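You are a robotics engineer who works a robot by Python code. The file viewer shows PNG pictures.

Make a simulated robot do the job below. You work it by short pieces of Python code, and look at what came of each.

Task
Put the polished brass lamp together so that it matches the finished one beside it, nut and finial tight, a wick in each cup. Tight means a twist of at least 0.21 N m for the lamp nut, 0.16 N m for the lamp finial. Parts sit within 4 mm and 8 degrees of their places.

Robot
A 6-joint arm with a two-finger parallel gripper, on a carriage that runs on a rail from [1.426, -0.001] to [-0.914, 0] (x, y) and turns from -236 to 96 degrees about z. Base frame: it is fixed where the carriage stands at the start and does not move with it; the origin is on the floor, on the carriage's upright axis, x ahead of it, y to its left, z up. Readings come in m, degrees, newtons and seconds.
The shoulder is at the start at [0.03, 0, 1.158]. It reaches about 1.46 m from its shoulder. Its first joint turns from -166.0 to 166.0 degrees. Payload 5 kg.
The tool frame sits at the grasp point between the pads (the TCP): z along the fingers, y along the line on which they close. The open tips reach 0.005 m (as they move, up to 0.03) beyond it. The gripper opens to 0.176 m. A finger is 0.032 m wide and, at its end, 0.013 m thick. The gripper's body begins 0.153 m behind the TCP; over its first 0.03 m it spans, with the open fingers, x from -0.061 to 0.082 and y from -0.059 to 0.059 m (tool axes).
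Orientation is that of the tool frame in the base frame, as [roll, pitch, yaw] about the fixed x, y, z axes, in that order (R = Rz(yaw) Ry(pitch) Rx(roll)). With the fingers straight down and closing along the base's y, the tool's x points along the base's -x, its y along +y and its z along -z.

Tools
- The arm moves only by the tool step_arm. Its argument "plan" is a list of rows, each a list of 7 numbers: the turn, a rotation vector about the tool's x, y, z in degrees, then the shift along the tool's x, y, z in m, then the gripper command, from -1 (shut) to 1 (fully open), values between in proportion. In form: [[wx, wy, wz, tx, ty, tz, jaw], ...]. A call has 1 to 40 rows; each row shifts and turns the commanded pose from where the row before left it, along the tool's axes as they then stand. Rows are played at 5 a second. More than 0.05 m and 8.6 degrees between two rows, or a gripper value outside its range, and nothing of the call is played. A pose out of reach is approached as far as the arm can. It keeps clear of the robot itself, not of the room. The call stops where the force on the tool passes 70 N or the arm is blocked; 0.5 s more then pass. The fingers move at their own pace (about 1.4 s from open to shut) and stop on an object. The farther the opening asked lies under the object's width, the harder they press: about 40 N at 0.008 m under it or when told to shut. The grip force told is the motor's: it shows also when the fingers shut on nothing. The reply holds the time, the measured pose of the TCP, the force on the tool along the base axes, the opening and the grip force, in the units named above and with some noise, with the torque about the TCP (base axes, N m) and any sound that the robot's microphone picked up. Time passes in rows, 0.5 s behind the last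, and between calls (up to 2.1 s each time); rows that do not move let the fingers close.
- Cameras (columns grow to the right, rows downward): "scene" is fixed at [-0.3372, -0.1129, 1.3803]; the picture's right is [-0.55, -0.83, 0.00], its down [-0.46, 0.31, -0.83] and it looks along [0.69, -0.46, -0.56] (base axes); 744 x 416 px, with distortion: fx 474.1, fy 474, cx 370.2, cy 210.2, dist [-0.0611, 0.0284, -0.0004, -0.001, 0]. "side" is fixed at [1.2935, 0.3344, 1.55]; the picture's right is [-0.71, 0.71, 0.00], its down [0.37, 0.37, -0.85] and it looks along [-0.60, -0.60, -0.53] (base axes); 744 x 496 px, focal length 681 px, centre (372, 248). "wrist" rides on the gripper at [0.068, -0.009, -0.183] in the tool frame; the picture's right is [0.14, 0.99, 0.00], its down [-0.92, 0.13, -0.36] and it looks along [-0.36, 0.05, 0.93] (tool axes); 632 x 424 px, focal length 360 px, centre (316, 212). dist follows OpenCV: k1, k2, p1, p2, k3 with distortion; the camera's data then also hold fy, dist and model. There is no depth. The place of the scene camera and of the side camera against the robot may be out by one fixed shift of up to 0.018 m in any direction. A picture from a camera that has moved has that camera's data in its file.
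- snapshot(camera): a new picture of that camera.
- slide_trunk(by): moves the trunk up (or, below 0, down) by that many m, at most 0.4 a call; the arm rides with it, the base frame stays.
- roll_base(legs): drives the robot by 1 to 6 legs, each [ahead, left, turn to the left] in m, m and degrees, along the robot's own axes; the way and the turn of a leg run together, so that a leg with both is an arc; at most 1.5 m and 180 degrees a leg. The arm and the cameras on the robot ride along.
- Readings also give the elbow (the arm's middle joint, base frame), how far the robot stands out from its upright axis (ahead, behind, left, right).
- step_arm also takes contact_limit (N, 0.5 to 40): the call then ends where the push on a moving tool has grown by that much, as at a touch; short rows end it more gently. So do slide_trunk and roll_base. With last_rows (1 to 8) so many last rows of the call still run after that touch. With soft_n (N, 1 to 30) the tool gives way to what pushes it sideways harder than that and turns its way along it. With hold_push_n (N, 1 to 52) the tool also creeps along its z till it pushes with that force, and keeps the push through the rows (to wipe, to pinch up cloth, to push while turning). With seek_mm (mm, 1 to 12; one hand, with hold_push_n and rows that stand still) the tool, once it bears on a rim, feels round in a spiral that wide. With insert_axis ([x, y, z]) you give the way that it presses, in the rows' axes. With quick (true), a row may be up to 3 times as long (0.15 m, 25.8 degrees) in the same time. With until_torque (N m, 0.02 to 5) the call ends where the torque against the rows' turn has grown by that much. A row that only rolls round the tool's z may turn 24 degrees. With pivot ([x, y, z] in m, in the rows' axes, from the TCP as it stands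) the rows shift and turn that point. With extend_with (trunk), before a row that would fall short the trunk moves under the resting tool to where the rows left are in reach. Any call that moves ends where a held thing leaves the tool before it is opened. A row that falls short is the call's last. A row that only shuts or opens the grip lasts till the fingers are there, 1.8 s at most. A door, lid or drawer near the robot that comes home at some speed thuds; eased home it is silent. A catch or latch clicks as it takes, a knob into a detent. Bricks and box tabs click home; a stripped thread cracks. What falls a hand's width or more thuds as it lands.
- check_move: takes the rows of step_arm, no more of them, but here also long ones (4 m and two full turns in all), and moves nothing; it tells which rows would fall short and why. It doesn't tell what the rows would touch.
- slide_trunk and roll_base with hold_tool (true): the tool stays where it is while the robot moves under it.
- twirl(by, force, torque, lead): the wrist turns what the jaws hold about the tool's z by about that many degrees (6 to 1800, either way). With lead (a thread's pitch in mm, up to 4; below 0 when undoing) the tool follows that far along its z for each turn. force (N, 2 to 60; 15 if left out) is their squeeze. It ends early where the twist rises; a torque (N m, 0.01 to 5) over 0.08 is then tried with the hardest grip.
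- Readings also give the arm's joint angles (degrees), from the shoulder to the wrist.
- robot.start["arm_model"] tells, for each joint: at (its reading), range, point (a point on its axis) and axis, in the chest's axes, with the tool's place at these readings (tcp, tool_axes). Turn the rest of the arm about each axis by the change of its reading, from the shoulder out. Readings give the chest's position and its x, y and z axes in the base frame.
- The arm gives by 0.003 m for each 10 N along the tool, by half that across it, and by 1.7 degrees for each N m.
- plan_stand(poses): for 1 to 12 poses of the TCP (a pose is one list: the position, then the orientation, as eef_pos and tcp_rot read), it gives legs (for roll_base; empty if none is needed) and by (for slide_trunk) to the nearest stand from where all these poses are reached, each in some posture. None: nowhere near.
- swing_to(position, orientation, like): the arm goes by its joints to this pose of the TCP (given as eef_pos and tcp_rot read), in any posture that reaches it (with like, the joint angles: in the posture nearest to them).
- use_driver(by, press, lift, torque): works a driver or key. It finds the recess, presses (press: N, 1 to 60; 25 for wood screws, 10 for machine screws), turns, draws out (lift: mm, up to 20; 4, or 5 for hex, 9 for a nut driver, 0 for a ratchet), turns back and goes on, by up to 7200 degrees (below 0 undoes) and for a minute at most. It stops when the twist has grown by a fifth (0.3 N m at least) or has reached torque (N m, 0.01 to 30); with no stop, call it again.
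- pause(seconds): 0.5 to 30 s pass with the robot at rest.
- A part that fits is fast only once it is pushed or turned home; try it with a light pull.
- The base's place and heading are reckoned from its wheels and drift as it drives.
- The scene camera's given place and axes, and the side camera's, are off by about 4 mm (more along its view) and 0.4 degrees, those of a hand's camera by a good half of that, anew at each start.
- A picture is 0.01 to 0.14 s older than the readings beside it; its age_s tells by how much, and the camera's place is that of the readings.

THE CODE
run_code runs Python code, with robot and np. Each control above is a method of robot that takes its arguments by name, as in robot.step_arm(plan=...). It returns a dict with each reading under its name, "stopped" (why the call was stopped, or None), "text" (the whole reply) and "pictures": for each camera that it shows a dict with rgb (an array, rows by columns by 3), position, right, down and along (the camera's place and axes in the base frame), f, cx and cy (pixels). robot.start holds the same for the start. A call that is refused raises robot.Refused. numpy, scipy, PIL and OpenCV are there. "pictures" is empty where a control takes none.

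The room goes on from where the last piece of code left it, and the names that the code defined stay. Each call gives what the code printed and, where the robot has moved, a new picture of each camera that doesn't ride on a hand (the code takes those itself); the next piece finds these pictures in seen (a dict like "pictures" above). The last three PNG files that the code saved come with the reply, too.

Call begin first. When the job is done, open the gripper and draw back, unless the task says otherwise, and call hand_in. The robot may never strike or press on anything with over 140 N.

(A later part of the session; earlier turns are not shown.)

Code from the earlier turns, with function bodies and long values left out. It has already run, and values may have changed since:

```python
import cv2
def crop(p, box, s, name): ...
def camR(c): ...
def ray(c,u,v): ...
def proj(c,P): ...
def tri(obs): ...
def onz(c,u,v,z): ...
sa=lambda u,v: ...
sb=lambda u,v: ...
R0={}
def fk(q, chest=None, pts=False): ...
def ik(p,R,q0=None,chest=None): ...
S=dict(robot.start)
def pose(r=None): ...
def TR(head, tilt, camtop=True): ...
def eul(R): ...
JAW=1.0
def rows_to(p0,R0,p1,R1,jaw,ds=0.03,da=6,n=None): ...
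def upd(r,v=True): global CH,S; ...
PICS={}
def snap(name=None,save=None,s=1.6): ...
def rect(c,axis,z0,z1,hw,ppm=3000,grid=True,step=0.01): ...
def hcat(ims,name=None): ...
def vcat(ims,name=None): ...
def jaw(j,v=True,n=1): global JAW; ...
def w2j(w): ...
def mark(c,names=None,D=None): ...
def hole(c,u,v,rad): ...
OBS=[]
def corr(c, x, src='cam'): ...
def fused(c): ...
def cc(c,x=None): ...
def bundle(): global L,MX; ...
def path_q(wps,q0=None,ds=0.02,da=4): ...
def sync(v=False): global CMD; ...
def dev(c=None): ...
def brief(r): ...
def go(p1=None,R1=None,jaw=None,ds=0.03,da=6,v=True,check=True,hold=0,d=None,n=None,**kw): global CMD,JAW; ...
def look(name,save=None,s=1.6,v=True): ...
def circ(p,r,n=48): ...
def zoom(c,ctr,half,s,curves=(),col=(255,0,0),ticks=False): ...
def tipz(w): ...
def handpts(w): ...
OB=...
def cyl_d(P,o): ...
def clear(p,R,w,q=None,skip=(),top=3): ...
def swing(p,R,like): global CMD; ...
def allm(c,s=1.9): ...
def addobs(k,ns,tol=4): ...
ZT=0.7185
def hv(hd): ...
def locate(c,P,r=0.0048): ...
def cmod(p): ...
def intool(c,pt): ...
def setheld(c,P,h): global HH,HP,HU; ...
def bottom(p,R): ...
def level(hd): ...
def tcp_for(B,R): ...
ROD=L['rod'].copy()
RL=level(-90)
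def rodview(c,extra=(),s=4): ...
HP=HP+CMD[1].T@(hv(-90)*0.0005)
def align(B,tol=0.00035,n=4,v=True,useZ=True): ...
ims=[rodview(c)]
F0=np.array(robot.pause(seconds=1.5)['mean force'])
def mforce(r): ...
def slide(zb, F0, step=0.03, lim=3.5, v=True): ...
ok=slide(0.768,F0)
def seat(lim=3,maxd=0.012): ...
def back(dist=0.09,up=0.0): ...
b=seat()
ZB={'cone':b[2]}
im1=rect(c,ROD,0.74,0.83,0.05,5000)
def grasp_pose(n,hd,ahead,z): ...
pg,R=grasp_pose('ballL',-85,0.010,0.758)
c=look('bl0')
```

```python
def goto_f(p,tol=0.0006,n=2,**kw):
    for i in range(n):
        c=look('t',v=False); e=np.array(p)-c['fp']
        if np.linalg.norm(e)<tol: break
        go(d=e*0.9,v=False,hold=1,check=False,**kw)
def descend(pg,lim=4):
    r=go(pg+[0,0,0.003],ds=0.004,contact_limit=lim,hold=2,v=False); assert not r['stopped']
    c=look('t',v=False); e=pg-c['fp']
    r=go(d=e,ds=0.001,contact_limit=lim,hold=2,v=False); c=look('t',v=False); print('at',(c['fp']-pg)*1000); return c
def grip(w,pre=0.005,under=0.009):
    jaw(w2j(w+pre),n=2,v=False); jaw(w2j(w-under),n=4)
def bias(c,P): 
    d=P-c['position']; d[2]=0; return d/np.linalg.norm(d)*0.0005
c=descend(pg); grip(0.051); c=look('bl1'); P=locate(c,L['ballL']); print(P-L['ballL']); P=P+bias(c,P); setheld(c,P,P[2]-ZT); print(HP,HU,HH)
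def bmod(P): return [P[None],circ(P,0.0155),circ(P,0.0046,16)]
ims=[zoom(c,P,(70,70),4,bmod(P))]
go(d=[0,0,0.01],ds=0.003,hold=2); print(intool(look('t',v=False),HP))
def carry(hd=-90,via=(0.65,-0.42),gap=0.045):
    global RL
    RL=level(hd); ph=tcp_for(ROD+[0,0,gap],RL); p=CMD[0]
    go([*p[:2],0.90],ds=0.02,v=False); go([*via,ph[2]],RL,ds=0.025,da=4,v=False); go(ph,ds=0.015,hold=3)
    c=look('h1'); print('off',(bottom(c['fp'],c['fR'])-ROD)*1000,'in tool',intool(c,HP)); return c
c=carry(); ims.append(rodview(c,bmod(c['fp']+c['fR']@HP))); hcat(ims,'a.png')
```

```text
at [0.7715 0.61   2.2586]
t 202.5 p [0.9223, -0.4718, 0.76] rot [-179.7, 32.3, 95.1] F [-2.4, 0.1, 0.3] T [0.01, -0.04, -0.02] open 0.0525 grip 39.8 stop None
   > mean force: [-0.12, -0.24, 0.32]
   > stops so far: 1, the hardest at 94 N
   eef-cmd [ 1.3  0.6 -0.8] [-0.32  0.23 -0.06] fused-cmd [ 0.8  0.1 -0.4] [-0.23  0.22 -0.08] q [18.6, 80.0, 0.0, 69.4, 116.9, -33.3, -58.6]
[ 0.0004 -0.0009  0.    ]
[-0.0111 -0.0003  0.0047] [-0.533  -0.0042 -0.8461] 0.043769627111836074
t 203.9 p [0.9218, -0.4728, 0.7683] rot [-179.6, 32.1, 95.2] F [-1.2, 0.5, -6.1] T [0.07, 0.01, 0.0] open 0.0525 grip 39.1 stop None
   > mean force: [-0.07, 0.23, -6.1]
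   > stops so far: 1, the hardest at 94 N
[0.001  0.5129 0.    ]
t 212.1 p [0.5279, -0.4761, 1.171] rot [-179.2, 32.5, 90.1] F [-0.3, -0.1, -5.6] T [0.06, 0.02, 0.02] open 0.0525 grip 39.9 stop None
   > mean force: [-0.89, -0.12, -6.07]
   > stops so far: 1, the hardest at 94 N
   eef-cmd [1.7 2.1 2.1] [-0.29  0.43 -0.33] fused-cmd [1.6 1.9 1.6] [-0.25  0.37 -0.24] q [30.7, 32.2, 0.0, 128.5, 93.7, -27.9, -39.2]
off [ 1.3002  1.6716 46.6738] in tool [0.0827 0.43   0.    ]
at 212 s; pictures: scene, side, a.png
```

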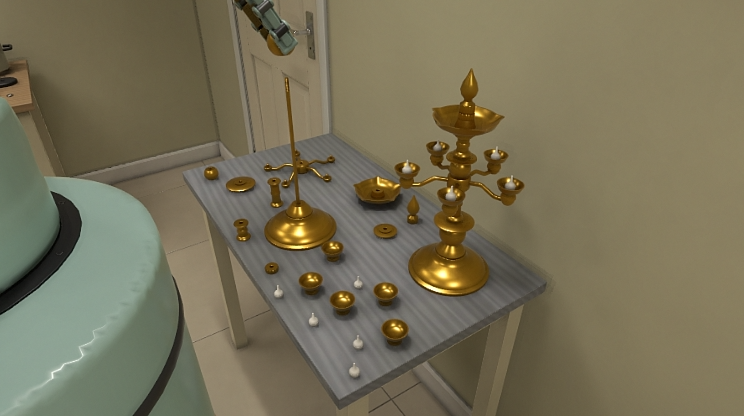

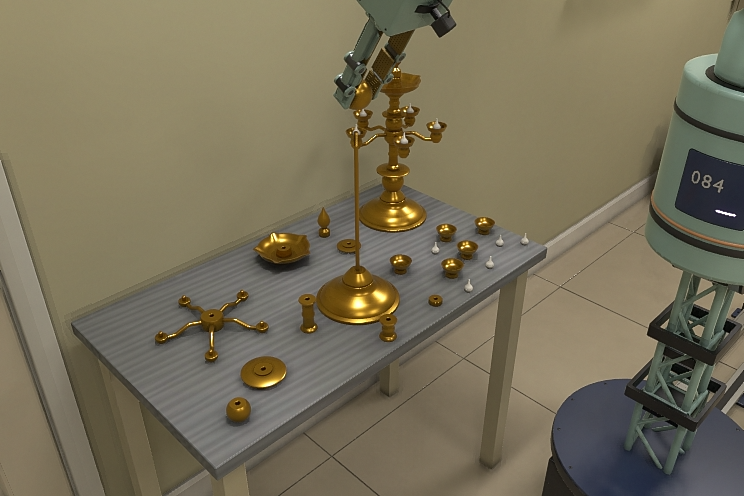

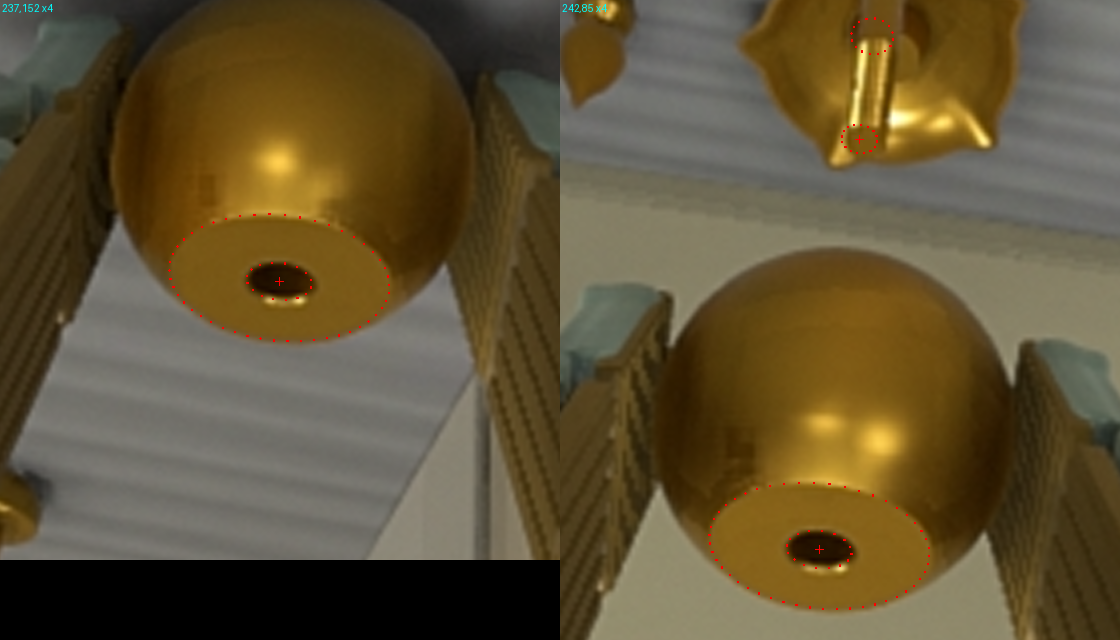

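```python
from scipy.ndimage import map_coordinates
def rodlat(c,z0,z1,n=8,axis=None,hw=0.009):
    a=np.array([*(ROD if axis is None else axis)[:2],0]); d=a-c['position']; d[2]=0; d/=np.linalg.norm(d); rgt=np.array([d[1],-d[0],0])
    im=c['rgb'].astype(float); g=cv2.GaussianBlur(im[...,2],(0,0),0.5); us=np.linspace(-hw,hw,91); out=[]
    for z in np.linspace(z0,z1,n):
        pr=0
        for dz in np.linspace(-0.003,0.003,7):
            uv=proj(c,a+us[:,None]*rgt+[0,0,z+dz]); pr=pr+map_coordinates(g,[uv[:,1],uv[:,0]],order=1,mode='nearest')/7
        if uv[:,1].min()<1: continue
        lo=np.percentile(pr[25:66],30); l=pr[:8].mean(); r=pr[-8:].mean()
        if min(l,r)-lo<25: continue
        i=np.argmax(pr<(l+lo)/2); j=len(pr)-1-np.argmax(pr[::-1]<(r+lo)/2)
        out.append((round(z,3),round((us[i]+us[j])*500,2),round((us[j]-us[i])*1000,1)))
    return out,rgt
for k in ['h1','h2','after_cone']:
    c=cc(PICS[k]); print(k,rodlat(c,0.95,1.07,9) if k!='after_cone' else rodlat(c,0.83,0.93,6))
go(d=[-0.001,-0.001,-0.04],ds=0.008,hold=2,v=False)
c=align(ROD+[0,0,0.004]); print(rodlat(c,0.95,1.07,9))
zoom(c,(316,150),(150,150),3,[ROD[None],circ(ROD-[0,0,0.06],0.004,16),circ(ROD-[0,0,0.12],0.004,16)]).save('a.png')
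```

```text
h1 ([(np.float64(0.95), np.float64(-1.3), np.float64(7.0)), (np.float64(0.965), np.float64(-1.3), np.float64(7.0)), (np.float64(0.98), np.float64(-1.3), np.float64(7.0)), (np.float64(0.995), np.float64(-1.2), np.float64(6.8)), (np.float64(1.01), np.float64(-1.1), np.float64(6.2))], array([-0.9999, -0.0124,  0.    ]))
h2 ([(np.float64(0.95), np.float64(0.1), np.float64(7.0)), (np.float64(0.965), np.float64(0.2), np.float64(6.8)), (np.float64(0.98), np.float64(0.1), np.float64(6.6))], array([-0.9994, -0.035 ,  0.    ]))
after_cone ([(np.float64(0.83), np.float64(-0.3), np.float64(7.0)), (np.float64(0.85), np.float64(-0.3), np.float64(6.2)), (np.float64(0.91), np.float64(-0.2), np.float64(7.2)), (np.float64(0.93), np.float64(-0.3), np.float64(7.4))], array([-0.9996, -0.0288,  0.    ]))
  align err [ 1.09 -1.21 -1.57]
  align err [ 1.01 -0.29 -0.57]
  align err [-1.55  0.56  0.84]
  align err [ 0.66  1.84 -0.21]
([(np.float64(0.95), np.float64(-0.3), np.float64(7.0)), (np.float64(0.965), np.float64(-0.2), np.float64(6.8)), (np.float64(0.98), np.float64(-0.2), np.float64(6.8)), (np.float64(1.07), np.float64(-0.2), np.float64(8.0))], array([-0.9997, -0.0249,  0.    ]))
at 216 s; pictures: scene, side, a.png
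```

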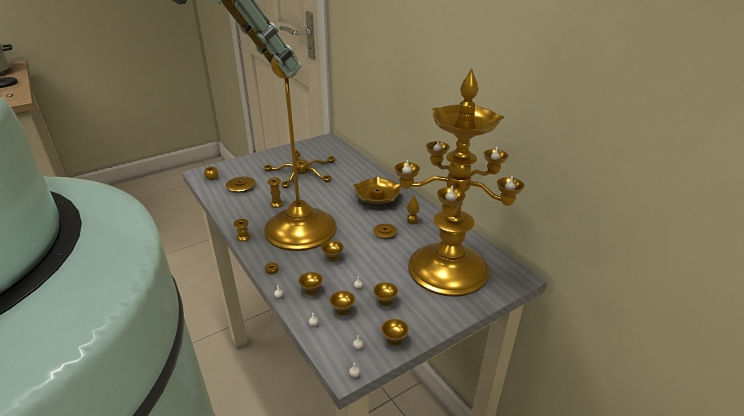

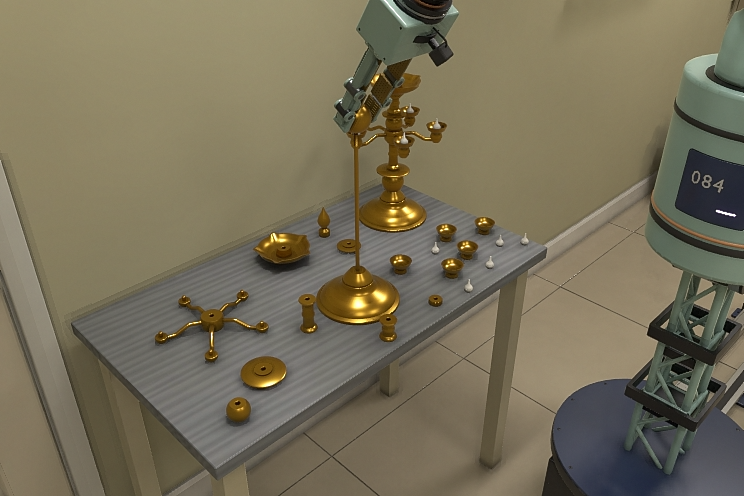

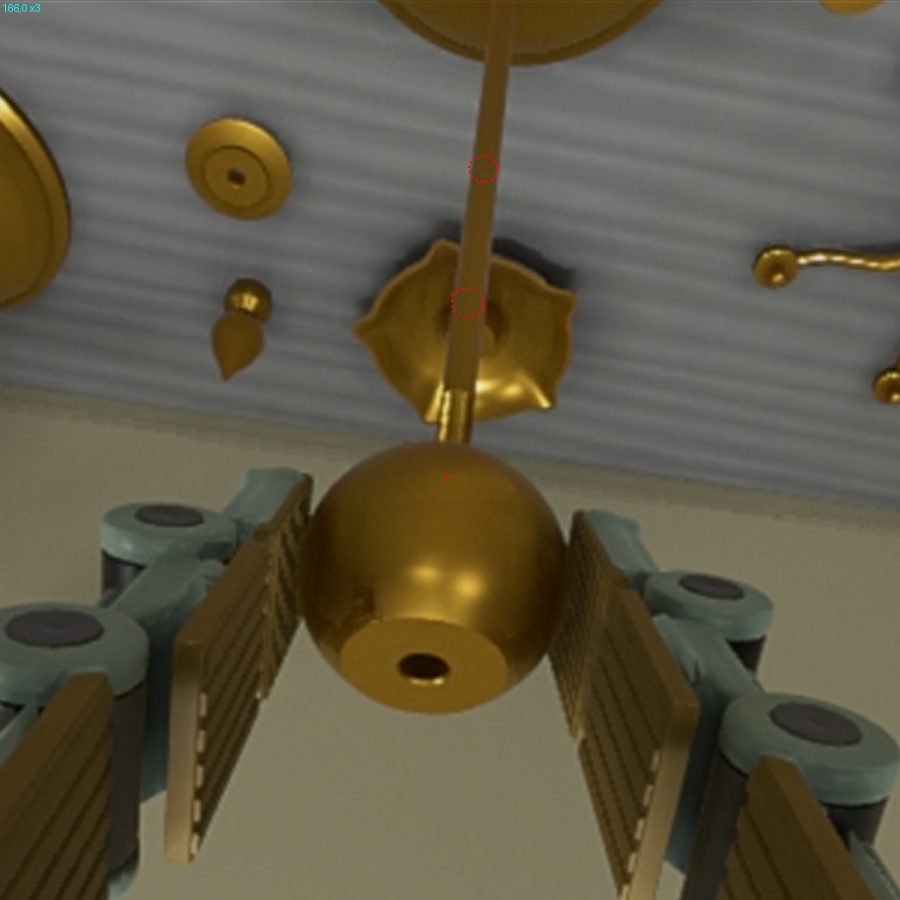

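```python
def verr(c,B):
    e=np.array(B)-bottom(c['fp'],c['fR']); o,rgt=rodlat(c,0.95,1.05,11)
    o=[a[1] for a in o if 6.3<a[2]<8.5]
    if len(o)>=2: e=e+rgt*np.median(o)/1000
    return e
def align(B,n=4,v=True):
    tg=[]
    for i in range(n):
        c=look('t',v=False); e=verr(c,B); tg.append(CMD[0]+e)
        if v: print('  align err',(e*1000).round(2))
        t=np.mean(tg,0) if i else tg[0]
        if i and np.linalg.norm(e[:2])<0.0005 and np.linalg.norm((t-CMD[0])[:2])<0.0005: break
        go(t+[0,0,0.0015],v=False,check=False); go(t,v=False,hold=2,check=False)
    return look('t',v=False)
def thread(depth=0.012):
    global F0
    F0=np.array(robot.pause(seconds=1.5)['mean force'])
    c=look('t',v=False); g=bottom(c['fp'],c['fR'])[2]-ROD[2]
    r=go(d=[0,0,-g-depth],ds=0.001,contact_limit=2.5,hold=3,v=False); c=look('h2',v=False)
    print('thread',(bottom(c['fp'],c['fR'])-ROD)*1000,'F',mforce(S)-F0,'in tool',intool(c,HP)); return not r['stopped']
c=align(ROD+[0,0,0.004]); print(verr(c,ROD+[0,0,0.004])*1000)
ok=thread()
if ok: ok=slide(0.792,F0,step=0.04)
print(ok); c=look('h3'); zoom(c,(316,212),(316,212),1.5,bmod(c['fp']+c['fR']@HP)).save('a.png')
```

```text
align err [ 0.96  1.85 -0.21]
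  align err [-0.67 -1.77 -0.18]
  align err [-0.26 -0.46 -0.5 ]
  align err [ 0.37 -0.37 -0.08]
[-0.5746 -1.0306  0.2793]
t 224.2 p [0.5275, -0.4775, 1.1232] rot [-179.3, 32.5, 90.0] F [0.0, -0.2, -6.8] T [0.07, -0.02, 0.05] open 0.0525 grip 39.9 stop stopped in row 6: the force on the tool changed by as much as was asked; the commanded pose now lies on the row's line, as far along as the tool got
   > stops so far: 1, the hardest at 94 N
   > stopped in row 6: the force on the tool changed by as much as was asked; the commanded pose now lies on the row's line, as far along as the tool got
thread [ 1.165  -0.0263  0.0225] F [-0.04 -0.03 -0.5 ] in tool [0.0497 0.4027 0.    ]
False
   eef-cmd [-0.1  0.6 -0.7] [-0.04  0.03 -0.09] fused-cmd [0. 0. 0.] [0. 0. 0.] q [30.9, 36.6, 0.0, 129.1, 83.9, -27.9, -28.3]
at 224 s; pictures: scene, side, a.png
```

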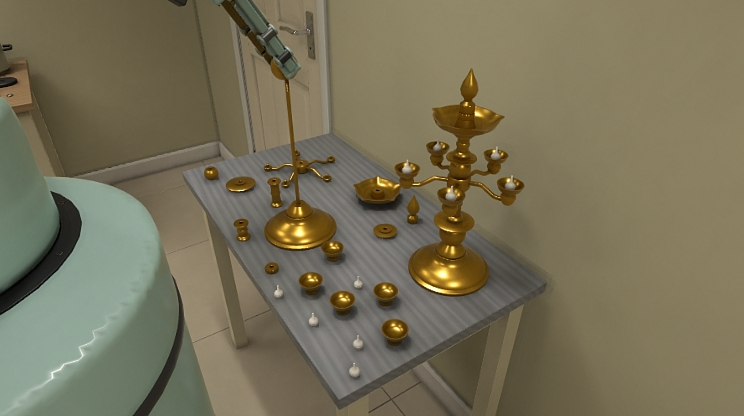

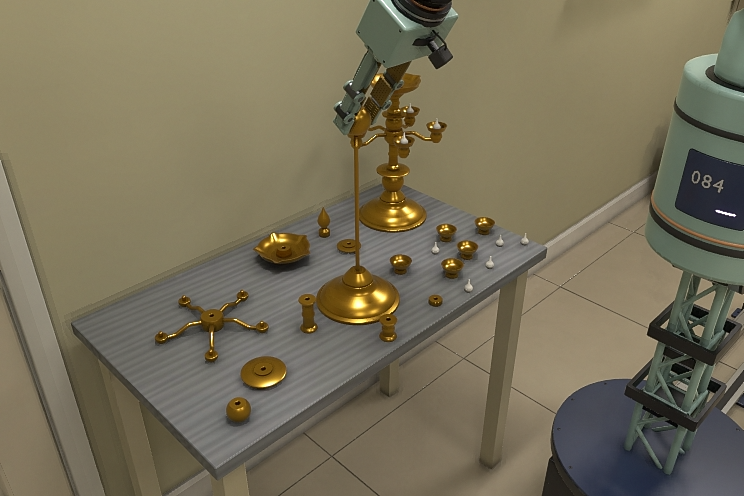

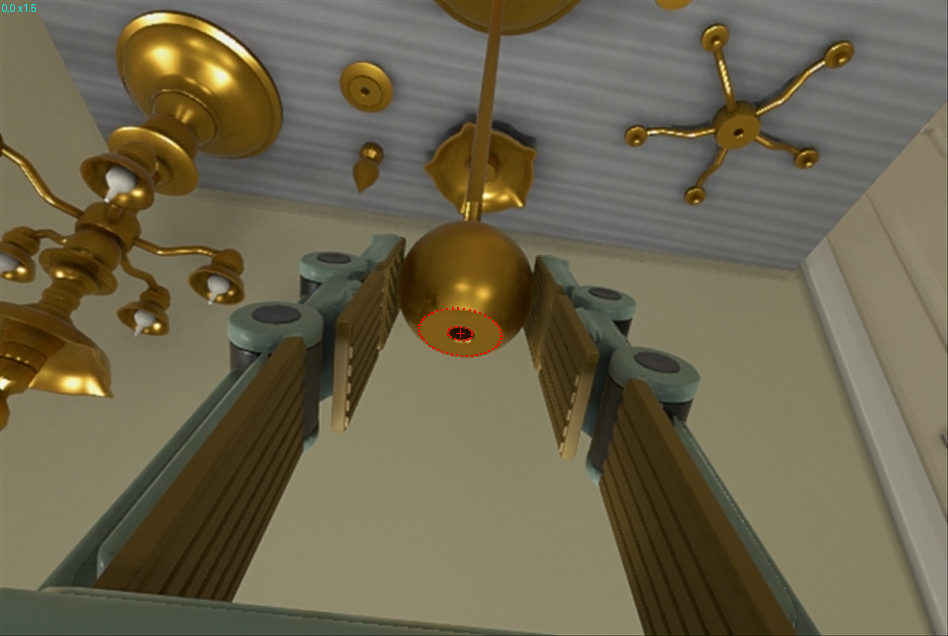

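```python
print(verr(c,ROD)*1000, rodlat(c,0.95,1.05,11)[0])
def probe(offs,depth=0.006,lim=2.5):
    # from a touch on the rod tip: lift, shift, lower again
    base=None
    for o in offs:
        c=look('t',v=False); e=verr(c,ROD)
        if base is None: base=[]
        base.append(CMD[0]+e); t=np.mean(base,0)
        go([*CMD[0][:2],t[2]+0.003],v=False,check=False); go([t[0]+o[0]/1000,t[1]+o[1]/1000,t[2]+0.002],v=False,check=False,hold=2)
        r=upd(robot.step_arm(plan=rows_to(*CMD,CMD[0]-[0,0,depth+0.002],CMD[1],JAW,ds=0.0008)+[[0,0,0,0,0,0,JAW]]*2,contact_limit=lim),False)
        c=sync(); c=look('t',v=False); e=-verr(c,ROD)*1000
        print('  probe',o,'at',e.round(2),'stopped' if r['stopped'] else 'free',r['contact_force'])
        if not r['stopped'] or e[2]<-2.5: return True
    return False
ok=probe([(0,0),(0,-0.8),(0,0.8),(-0.8,0),(0.8,0)]); print(ok)
```

```text
[-0.6651  0.033  -0.0225] [(np.float64(0.95), np.float64(-0.5), np.float64(7.0)), (np.float64(0.96), np.float64(-0.5), np.float64(7.0)), (np.float64(0.97), np.float64(-0.5), np.float64(7.0)), (np.float64(0.98), np.float64(-0.4), np.float64(6.8))]
  probe (0, 0) at [-0.04 -0.15 -0.14] stopped [0.4, 0.1, -6.8]
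  probe (0, -0.8) at [ 0.5 -0.3  0.2] stopped [-0.2, 0.7, -5.3]
  probe (0, 0.8) at [-0.11  0.13  0.73] stopped [-0.2, -0.2, -5.8]
  probe (-0.8, 0) at [-1.08  1.44 -0.65] stopped [1.3, -0.8, -3.3]
  probe (0.8, 0) at [ 0.06 -0.76 -4.04] free [-0.8, -1.2, -6.8]
True
at 240 s; pictures: scene, side
```

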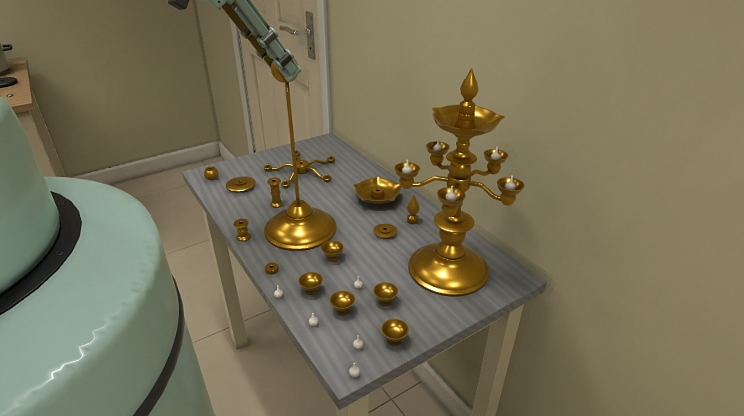

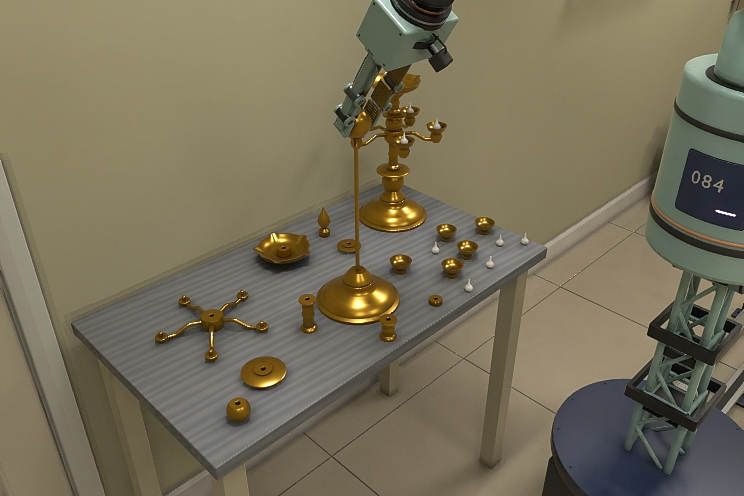

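```python
HP=HP-CMD[1].T@(hv(-90)*0.0008)
ok=slide(0.792,F0,step=0.04); assert ok
b=seat(); ZB['ballL']=b[2]
jaw(w2j(0.08),n=3); back(0.10)
c=look('after_ballL'); im1=rect(c,ROD,0.76,0.86,0.05,4500)
del OB['ballL']; OB['st']=(*ROD[:2],0.03,ZT,0.837)
pg,R=grasp_pose('discL',-100,0.005,0.7545); print(ik(pg,R),clear(pg,R,0.09,skip=('discL',)))
go([0.63,-0.38,0.94],v=False); go([*pg[:2],0.86],R,jaw=w2j(0.09),v=False,ds=0.025); ca=look('dl00'); go([*pg[:2],0.80],ds=0.012,hold=3,v=False)
c=look('dl0'); print(locate(ca,L['discL'])-L['discL'],locate(c,L['discL'])-L['discL'])
def dmod(P): return [P[None],circ(P,0.0155),circ(P-[0,0,0.0068],0.0395,72)]
hcat([im1,zoom(c,L['discL'],(100,70),3.5,dmod(L['discL']))],'a.png')
```

```text
t 241.2 p [0.5264, -0.4781, 1.1055] rot [-179.1, 32.6, 90.2] F [-1.2, -1.7, -6.1] T [-0.02, 0.03, 0.0] open 0.0525 grip 40.0 stop stopped in row 5: the force on the tool changed by as much as was asked; the commanded pose now lies on the row's line, as far along as the tool got
   > stops so far: 1, the hardest at 94 N
   > stopped in row 5: the force on the tool changed by as much as was asked; the commanded pose now lies on the row's line, as far along as the tool got
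  z 1.0781 e [ 0.4 -0. ] F [-0.9 -2.2 -0.3] T [0.04, 0.04, 0.0] open 0.0525
  z 1.0648 e [ 0.3 -0.3] F [-1.9 -0.5  0.3] T [0.06, -0.04, -0.02] open 0.0525
t 246.0 p [0.5265, -0.4789, 1.0663] rot [-179.3, 32.3, 90.1] F [-0.3, -1.4, -6.7] T [0.06, 0.08, 0.0] open 0.0525 grip 39.6 stop stopped in row 2: the force on the tool changed by as much as was asked; the commanded pose now lies on the row's line, as far along as the tool got
   > stops so far: 1, the hardest at 94 N
   > stopped in row 2: the force on the tool changed by as much as was asked; the commanded pose now lies on the row's line, as far along as the tool got
  z 1.0251 e [-0.5 -0. ] F [-0.6 -0.5  0. ] T [0.07, -0.02, -0.03] open 0.0525
  z 1.0246 e [ 0.6 -0.3] F [-0.3  0.4 -0.1] T [0.06, 0.02, 0.0] open 0.0525
  z 0.9851 e [-0.2  0.7] F [-0.4 -0.8 -0.2] T [0.08, -0.01, 0.01] open 0.0525
  z 0.9448 e [0.2 0.2] F [-0.3  0.1  0. ] T [0.08, 0.0, 0.0] open 0.0525
  z 0.9044 e [-0.1  0.2] F [-0.  -0.6  0. ] T [0.07, 0.01, 0.01] open 0.0525
  z 0.8628 e [-0.5  0.1] F [-0.2 -0.1  0.1] T [0.06, 0.01, 0.0] open 0.0525
  z 0.8231 e [0.4 1. ] F [0.2 0.2 0.2] T [0.1, 0.0, -0.04] open 0.0525
t 267.7 p [0.5259, -0.4803, 0.8308] rot [-179.3, 32.4, 90.2] F [-0.6, -0.5, -6.2] T [0.09, 0.02, -0.02] open 0.0525 grip 39.9 stop stopped in row 15: the force on the tool changed by as much as was asked; the commanded pose now lies on the row's line, as far along as the tool got
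   > stops so far: 1, the hardest at 94 N
   > stopped in row 15: the force on the tool changed by as much as was asked; the commanded pose now lies on the row's line, as far along as the tool got
t 268.7 p [0.5259, -0.4803, 0.8309] rot [-179.3, 32.4, 90.2] F [-0.2, 0.3, -5.9] T [0.06, 0.0, -0.01] open 0.0525 grip 40.1 stop None
   > mean force: [-0.12, -0.01, -6.21]
   > stops so far: 1, the hardest at 94 N
seat [ 0.5258 -0.4921  0.79  ] stopped
t 269.9 p [0.5258, -0.4804, 0.8309] rot [-179.7, 32.0, 90.0] F [0.2, 0.0, -0.3] T [-0.01, -0.01, -0.04] open 0.0801 grip 0.1 stop None
   > mean force: [-0.02, -0.01, -0.94]
   > stops so far: 1, the hardest at 94 N
   eef-cmd [-0.7  1.7 -0.2] [ 0.26 -0.36  0.  ] fused-cmd [-0.3  1.4  0.2] [ 0.31 -0.37 -0.01] q [26.6, 57.0, 0.0, 129.9, 55.1, -35.5, 10.2]
(array([ 18.3,  76.3,   0. ,  83.9, 112.3, -34.5, -36.2]), np.True_) [('table', 4), ('ballS', 25), ('spider', 43)]
   eef-cmd [-1.3  3.1  0.3] [ 0.2  -0.03  0.1 ] fused-cmd [-1.6  2.6  0.7] [ 0.24 -0.07  0.03] q [18.4, 67.7, 0.0, 89.6, 116.3, -35.5, -41.1]
   eef-cmd [0.5 1.4 0.9] [ 0.17 -0.2   0.21] fused-cmd [0.8 1.9 1.8] [ 0.15 -0.21  0.21] q [18.3, 72.5, 0.0, 86.8, 113.4, -34.6, -37.7]
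[ 0.0004 -0.0002  0.    ] [ 0.0005 -0.0006  0.    ]
at 279 s; pictures: scene, side, a.png
```

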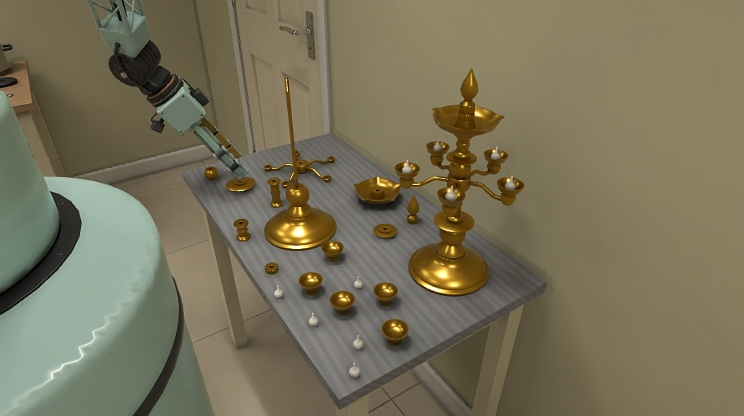

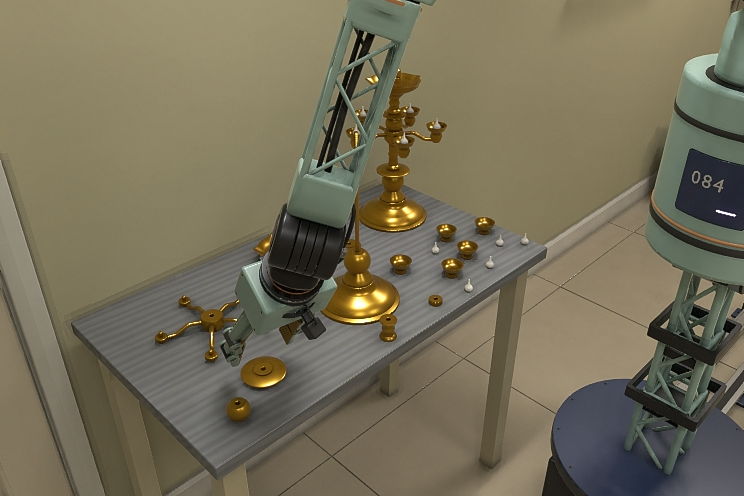

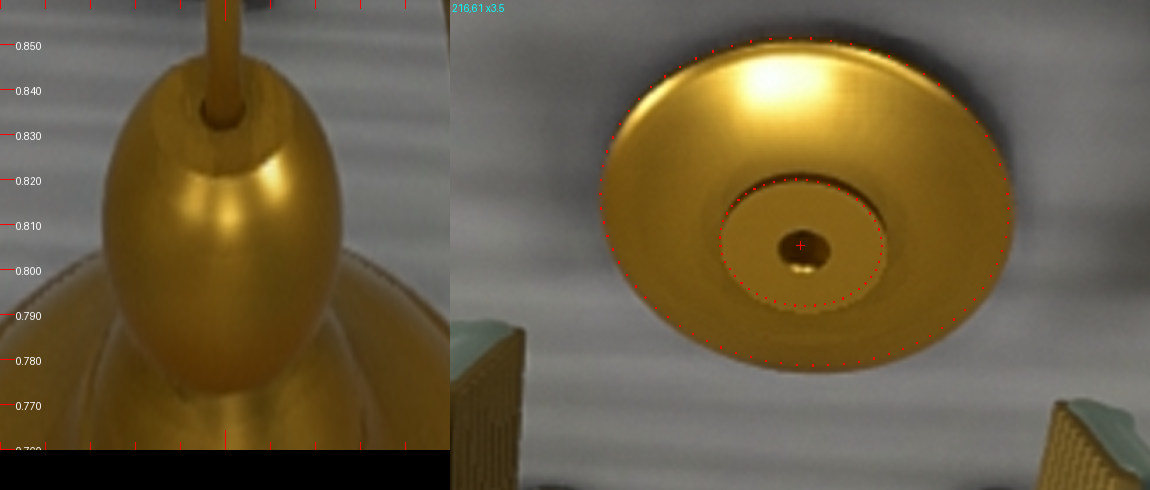

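```python
from scipy.ndimage import binary_fill_holes
def hole(c,u,v,rad):
    s=6; h=int(np.ceil(rad*2.2))+2; u0,v0=round(u)-h,round(v)-h
    M=np.array([[1/s,0,u0],[0,1/s,v0]]); im=cv2.warpAffine(c['rgb'],M,(2*h*s,2*h*s),flags=cv2.INTER_CUBIC|cv2.WARP_INVERSE_MAP,borderMode=cv2.BORDER_REPLICATE).astype(float)
    g=im[...,0]; yy,xx=np.mgrid[0:g.shape[0],0:g.shape[1]]; x,y=(u-u0)*s,(v-v0)*s; R=rad*s
    for it in range(4):
        d=np.hypot(xx-x,yy-y); ring=np.median(g[(d>R*1.35)&(d<R*1.7)]); m=d<R*1.35; lo=np.percentile(g[m],12)
        dark=(g<(ring+lo)/2)&m
        if dark.sum()<10: return u,v
        hi=g[m].max(); br=(g>ring+0.75*(hi-ring))&(d<R*1.25) if hi-ring>25 else dark
        pts=np.argwhere(dark|br)[:,::-1].astype(np.int32); mo=cv2.moments(cv2.convexHull(pts)); x,y=mo['m10']/mo['m00'],mo['m01']/mo['m00']
    return u0+x/s,v0+y/s
OBS0=list(OBS); L0=dict(L); OBS=[]
addl=[('bl0','ballL'),('dl0','discL'),('dl00','discL')]
for k,n,u,v in OBS0+[(k,n,*proj(cc(PICS[k]),L[n])[0]) for k,n in addl]:
    if n=='rod': OBS.append((k,n,u,v)); continue
    c=cc(PICS[k]); dep=(R0[n]-c['position'])@c['along']; OBS.append((k,n,*hole(c,u,v,0.0048*360/dep)))
MX0=MX.copy(); bundle()
```

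```text
rms 0.4267914728287116 [ 0.2975  0.0868 -0.1721] [0.9841 3.4395 0.8927]
   b1 [ 0.53 -0.5 ] [0.26 0.25]
   b2 [ 0.11 -0.06] [0.19 0.18]
   bl0 [0.25 0.26] [0. 0.]
   c0 [ 0.23 -0.15] [0.13 0.25]
   c1 [ 0.01 -0.27] [0.26 0.19]
   c2 [-0.19 -0.26] [0.39 0.34]
   c3 [0.98 0.04] [0.4  0.28]
   c4 [-0.71  0.26] [0.2 0.1]
   c5 [-0.37  0.86] [0.4  0.36]
   cone0 [-0.49  0.4 ] [0.66 0.22]
   dl0 [-0.66 -0.65] [0. 0.]
   dl00 [-0.41 -0.04] [0. 0.]
   r0 [-0.02  0.17] [0.18 0.18]
   r1 [0.27 0.27] [0.18 0.13]
   r2 [ 0.09 -0.18] [0.13 0.11]
   r3 [-0.06  0.06] [0.08 0.22]
   r4 [-0.3  -0.22] [0.15 0.17]
   r5 [-0.67  0.46] [0.34 0.22]
   s1 [-0.21 -0.16] [0.07 0.13]
   s2 [ 0.14 -0.16] [0.07 0.12]
   ballL [ 0.9219 -0.4827  0.7634] [10.8 -4.1  2.4]
   ballS [ 0.887  -0.393   0.7495] [10.  -4.4  2.4]
   cone [ 0.6738 -0.3929  0.7421] [12.  -6.4  0.3]
   cone2 [ 0.6236 -0.3791  0.7395] [-1.4 -7.1 -0.5]
   discL [ 0.7985 -0.445   0.7331] [10.5 -5.5  0.7]
   discS [ 0.4028 -0.648   0.7325] [11.8 -5.9  2.3]
   dish [ 0.5349 -0.7173  0.7483] [11.8 -5.3  2.9]
   nut [ 0.423  -0.3716  0.7313] [11.5 -7.2 -0.4]
   rod [ 0.5259 -0.4901  1.0828] [-0.6 -0.6  1.8]
   spider [ 0.7847 -0.624   0.7452] [11.  -3.2  2.5]
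   spoolL [ 0.6577 -0.4884  0.7892] [11.2 -5.  -0.9]
   spoolS [ 0.5682 -0.3639  0.7614] [11.3 -6.7 -1.1]
at 279 s; pictures: none, as the robot has not moved
```

```python
ZT=0.7192; ROD=L['rod'].copy()
def descend(pg,lim=4):
    r=go(pg+[0,0,0.004],ds=0.004,contact_limit=lim,hold=2,v=False); assert not r['stopped']
    c=look('t',v=False); e=pg-c['fp']
    r=go(d=e,ds=0.001,contact_limit=lim,hold=2,v=False); c=look('t',v=False); print('at',(c['fp']-pg)*1000, 'touched' if r['stopped'] else ''); return c
def hold_from(c,n):
    P=locate(c,L[n]); print('seen - known',(P-L[n])*1000)
    # along the view direction, mix with the known place
    d=P-c['position']; d[2]=0; d/=np.linalg.norm(d); k=(L[n]-P)@d
    if abs(k)<0.002: P=P+0.4*k*d
    setheld(c,P,P[2]-ZT); print('HP',HP,'h',HH); return P
c=descend(pg); grip(0.079,pre=0.004); c=look('dl1'); P=hold_from(c,'discL')
ims=[zoom(c,P,(90,70),3.4,dmod(P))]
go(d=[0,0,0.008],ds=0.003,hold=3); c=look('t',v=False); print(intool(c,HP)); P=c['fp']+c['fR']@HP
ims.append(zoom(c,P,(90,70),3.4,dmod(P))); hcat(ims,'a.png')
```

```text
at [ 0.5332  1.4317 -1.8928] 
t 286.4 p [0.7997, -0.4381, 0.7533] rot [179.8, 31.8, 80.1] F [-0.1, -0.1, 0.2] T [-0.01, -0.01, 0.03] open 0.0795 grip 36.3 stop None
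   > mean force: [-0.03, -0.1, 0.34]
   > stops so far: 1, the hardest at 94 N
   eef-cmd [0.8 2.3 1.5] [ 0.17 -0.2   0.21] fused-cmd [0.5 2.  1.8] [ 0.15 -0.21  0.17] q [18.4, 76.4, 0.0, 84.2, 111.7, -34.1, -35.7]
seen - known [-0.2037 -0.1471  0.    ]
HP [0.0051 0.     0.021 ] h 0.013859466300658041
t 287.7 p [0.7983, -0.4385, 0.7607] rot [179.8, 31.7, 80.1] F [0.0, 0.3, -2.7] T [0.02, -0.01, -0.01] open 0.0795 grip 36.4 stop None
   > mean force: [-0.09, -0.13, -3.03]
   > stops so far: 1, the hardest at 94 N
[-0.0213 -0.0184  0.    ]
at 288 s; pictures: scene, side, a.png
```

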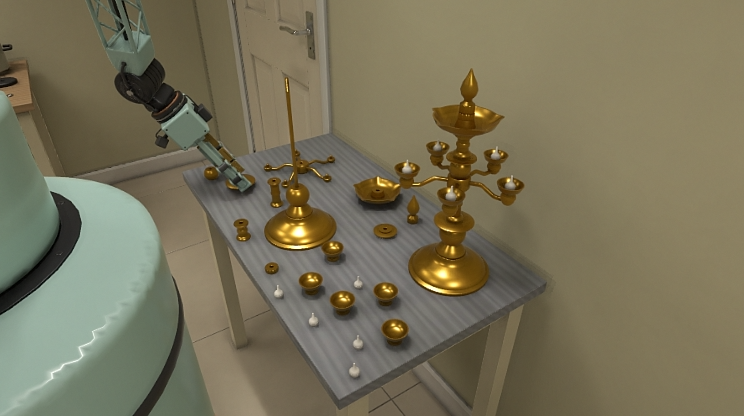

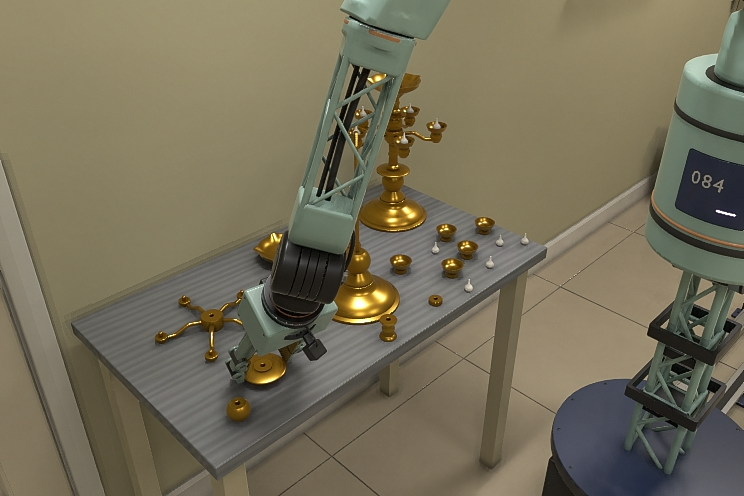

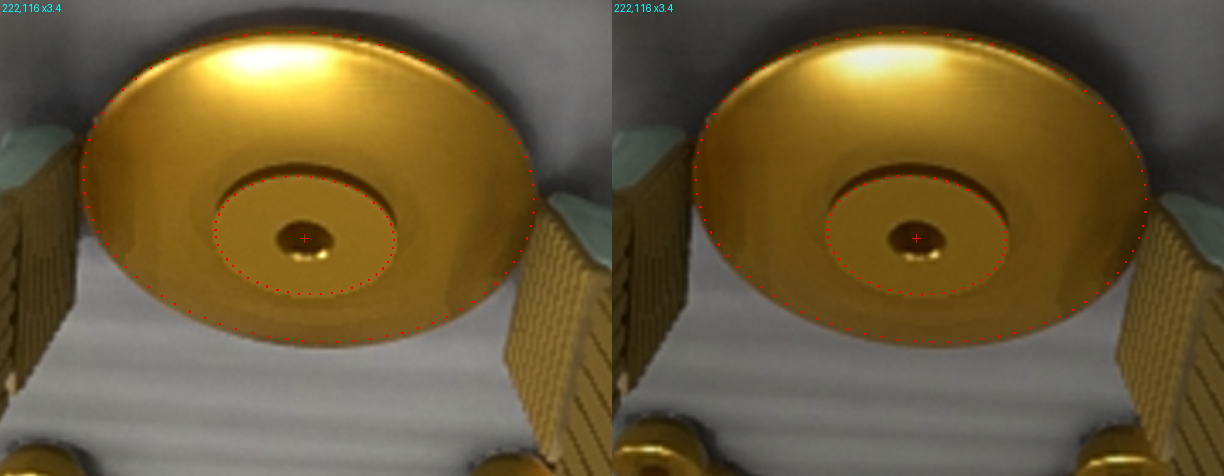

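```python
PR=[(0,0),(0,-0.9),(0,0.9),(-0.9,0),(0.9,0),(0.9,-1),(-0.9,-1),(0.9,1),(-0.9,1),(0,-1.8),(0,1.8)]
def onto(mod):
    c=look('t',v=False); e=verr(c,ROD+[0,0,0.005]); go(d=e,ds=0.008,hold=2,v=False)
    c=align(ROD+[0,0,0.004],n=3); ok=thread()
    if not ok: ok=probe(PR)
    return ok
c=carry(); im=rodview(c,dmod(c['fp']+c['fR']@HP),3.5)
assert np.linalg.norm(intool(c,HP))<1.0
ok=onto(dmod); print(ok)
c=look('t',v=False); hcat([im,rodview(c,dmod(c['fp']+c['fR']@HP),3.5)],'a.png')
```

```text
t 295.5 p [0.525, -0.4824, 1.1637] rot [179.8, 31.7, 90.0] F [0.8, 0.0, -2.9] T [0.02, 0.01, -0.03] open 0.0795 grip 36.0 stop None
   > mean force: [-0.42, -0.36, -3.11]
   > stops so far: 1, the hardest at 94 N
   eef-cmd [-0.8  0.9  1.5] [0.12 0.01 0.11] fused-cmd [-0.8  1.1  1.5] [0.15 0.   0.13] q [31.9, 32.6, 0.0, 128.8, 90.6, -26.4, -37.0]
off [-0.769   1.1988 46.4419] in tool [-0.112  -0.1184  0.    ]
  align err [-0.24  0.06 -1.4 ]
  align err [-0.33  1.29  1.16]
  align err [0.22 1.   0.97]
thread [ -1.0624   0.0731 -12.2823] F [ 0.24 -0.04 -0.07] in tool [-0.0287 -0.2878  0.    ]
True
at 307 s; pictures: scene, side, a.png
```

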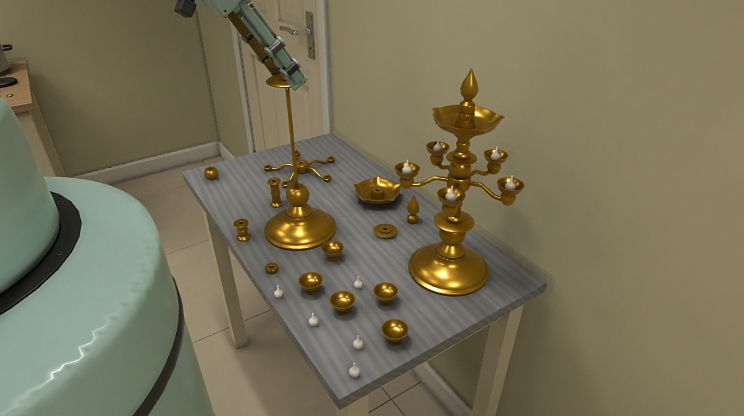

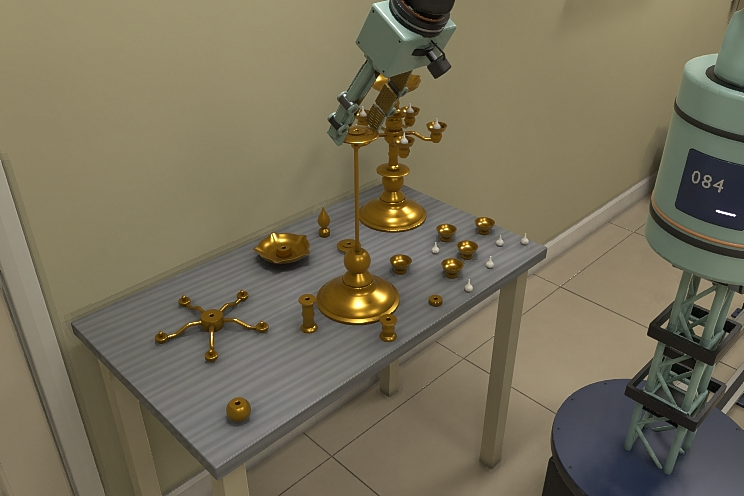

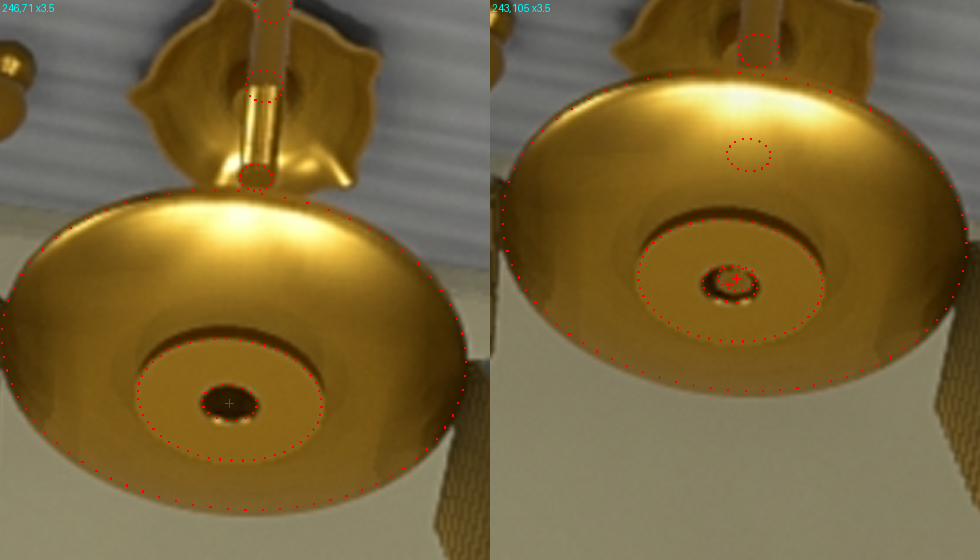

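```python
ok=slide(0.835,F0,step=0.04,v=False); assert ok
b=seat(); ZB['discL']=b[2]
jaw(w2j(0.10),n=3); back(0.10)
c=look('after_discL'); im1=rect(c,ROD,0.78,0.88,0.05,4500)
del OB['discL']; OB['st']=(*ROD[:2],0.04,ZT,0.85)
R=TR(-90,32,False); pg=L['spoolL']-[0,0,0.003]-R[:,2]*0.014; print(pg,ik(pg,R),clear(pg,R,0.05,skip=('spoolL',)))
go([0.62,-0.40,0.94],v=False); go([*pg[:2],0.88],R,jaw=w2j(0.05),v=False,ds=0.02); go([*pg[:2],0.845],ds=0.012,hold=3,v=False)
c=look('sl0'); print(locate(c,L['spoolL'])-L['spoolL'])
def smod(P,h=0.070): return [P[None],circ(P,0.0155),circ(P-[0,0,h-0.003],0.016)]
hcat([im1,zoom(c,L['spoolL']-[0,0,0.03],(100,90),3,smod(L['spoolL']))],'a.png')
```

```text
t 312.2 p [0.5261, -0.4827, 1.039] rot [179.5, 31.6, 89.7] F [0.4, 0.2, -2.4] T [0.05, -0.01, 0.0] open 0.0795 grip 35.8 stop stopped in row 9: the force on the tool changed by as much as was asked; the commanded pose now lies on the row's line, as far along as the tool got
   > stops so far: 1, the hardest at 94 N
   > stopped in row 9: the force on the tool changed by as much as was asked; the commanded pose now lies on the row's line, as far along as the tool got
t 315.2 p [0.5263, -0.483, 1.0162] rot [179.4, 31.5, 89.9] F [-0.1, -0.4, -2.8] T [0.06, 0.02, -0.01] open 0.0795 grip 36.1 stop stopped in row 8: the force on the tool changed by as much as was asked; the commanded pose now lies on the row's line, as far along as the tool got
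   > stops so far: 1, the hardest at 94 N
   > stopped in row 8: the force on the tool changed by as much as was asked; the commanded pose now lies on the row's line, as far along as the tool got
t 317.8 p [0.5258, -0.4817, 1.005] rot [179.8, 31.8, 90.0] F [-0.8, -0.3, -2.5] T [0.03, -0.05, 0.04] open 0.0795 grip 35.9 stop stopped in row 5: the force on the tool changed by as much as was asked; the commanded pose now lies on the row's line, as far along as the tool got
   > stops so far: 1, the hardest at 94 N
   > stopped in row 5: the force on the tool changed by as much as was asked; the commanded pose now lies on the row's line, as far along as the tool got
Traceback (most recent call last):
  File "code38", line 2, in <module>
    ok=slide(0.835,F0,step=0.04,v=False); assert ok
                                                 ^^
AssertionError
at 319 s; pictures: scene, side
```

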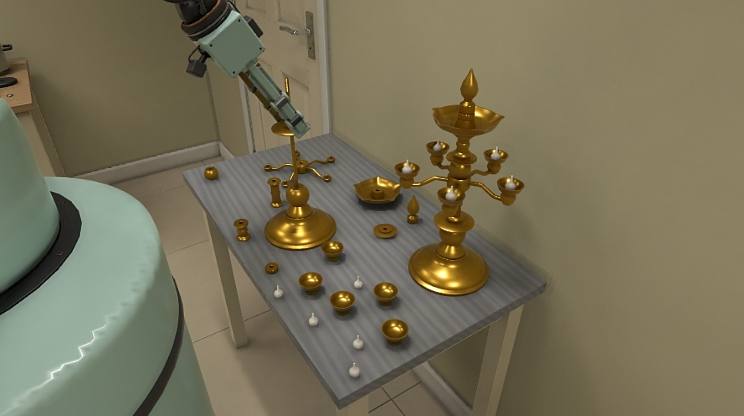

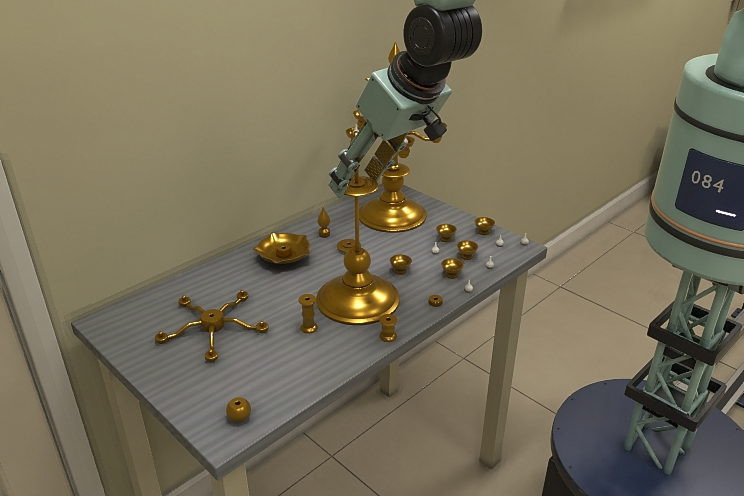

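```python
c=look('t'); P=c['fp']+c['fR']@HP; print(bottom(c['fp'],c['fR'])-ROD, mforce(S)-F0)
zoom(c,P,(110,90),4,dmod(P)+[circ([*ROD[:2],z],0.004,16) for z in (0.9,P[2],1.03)]).save('a.png')
```

```text
eef-cmd [-0.1  0.2  0.1] [-0.03  0.03 -0.01] fused-cmd [ 0. -0.  0.] [ 0.   -0.02  0.01] q [31.9, 48.1, 0.0, 129.0, 61.6, -30.3, -4.3]
[ 0.0002  0.0014 -0.1124] [ 0.09 -0.34 -0.02]
at 319 s; pictures: a.png
```

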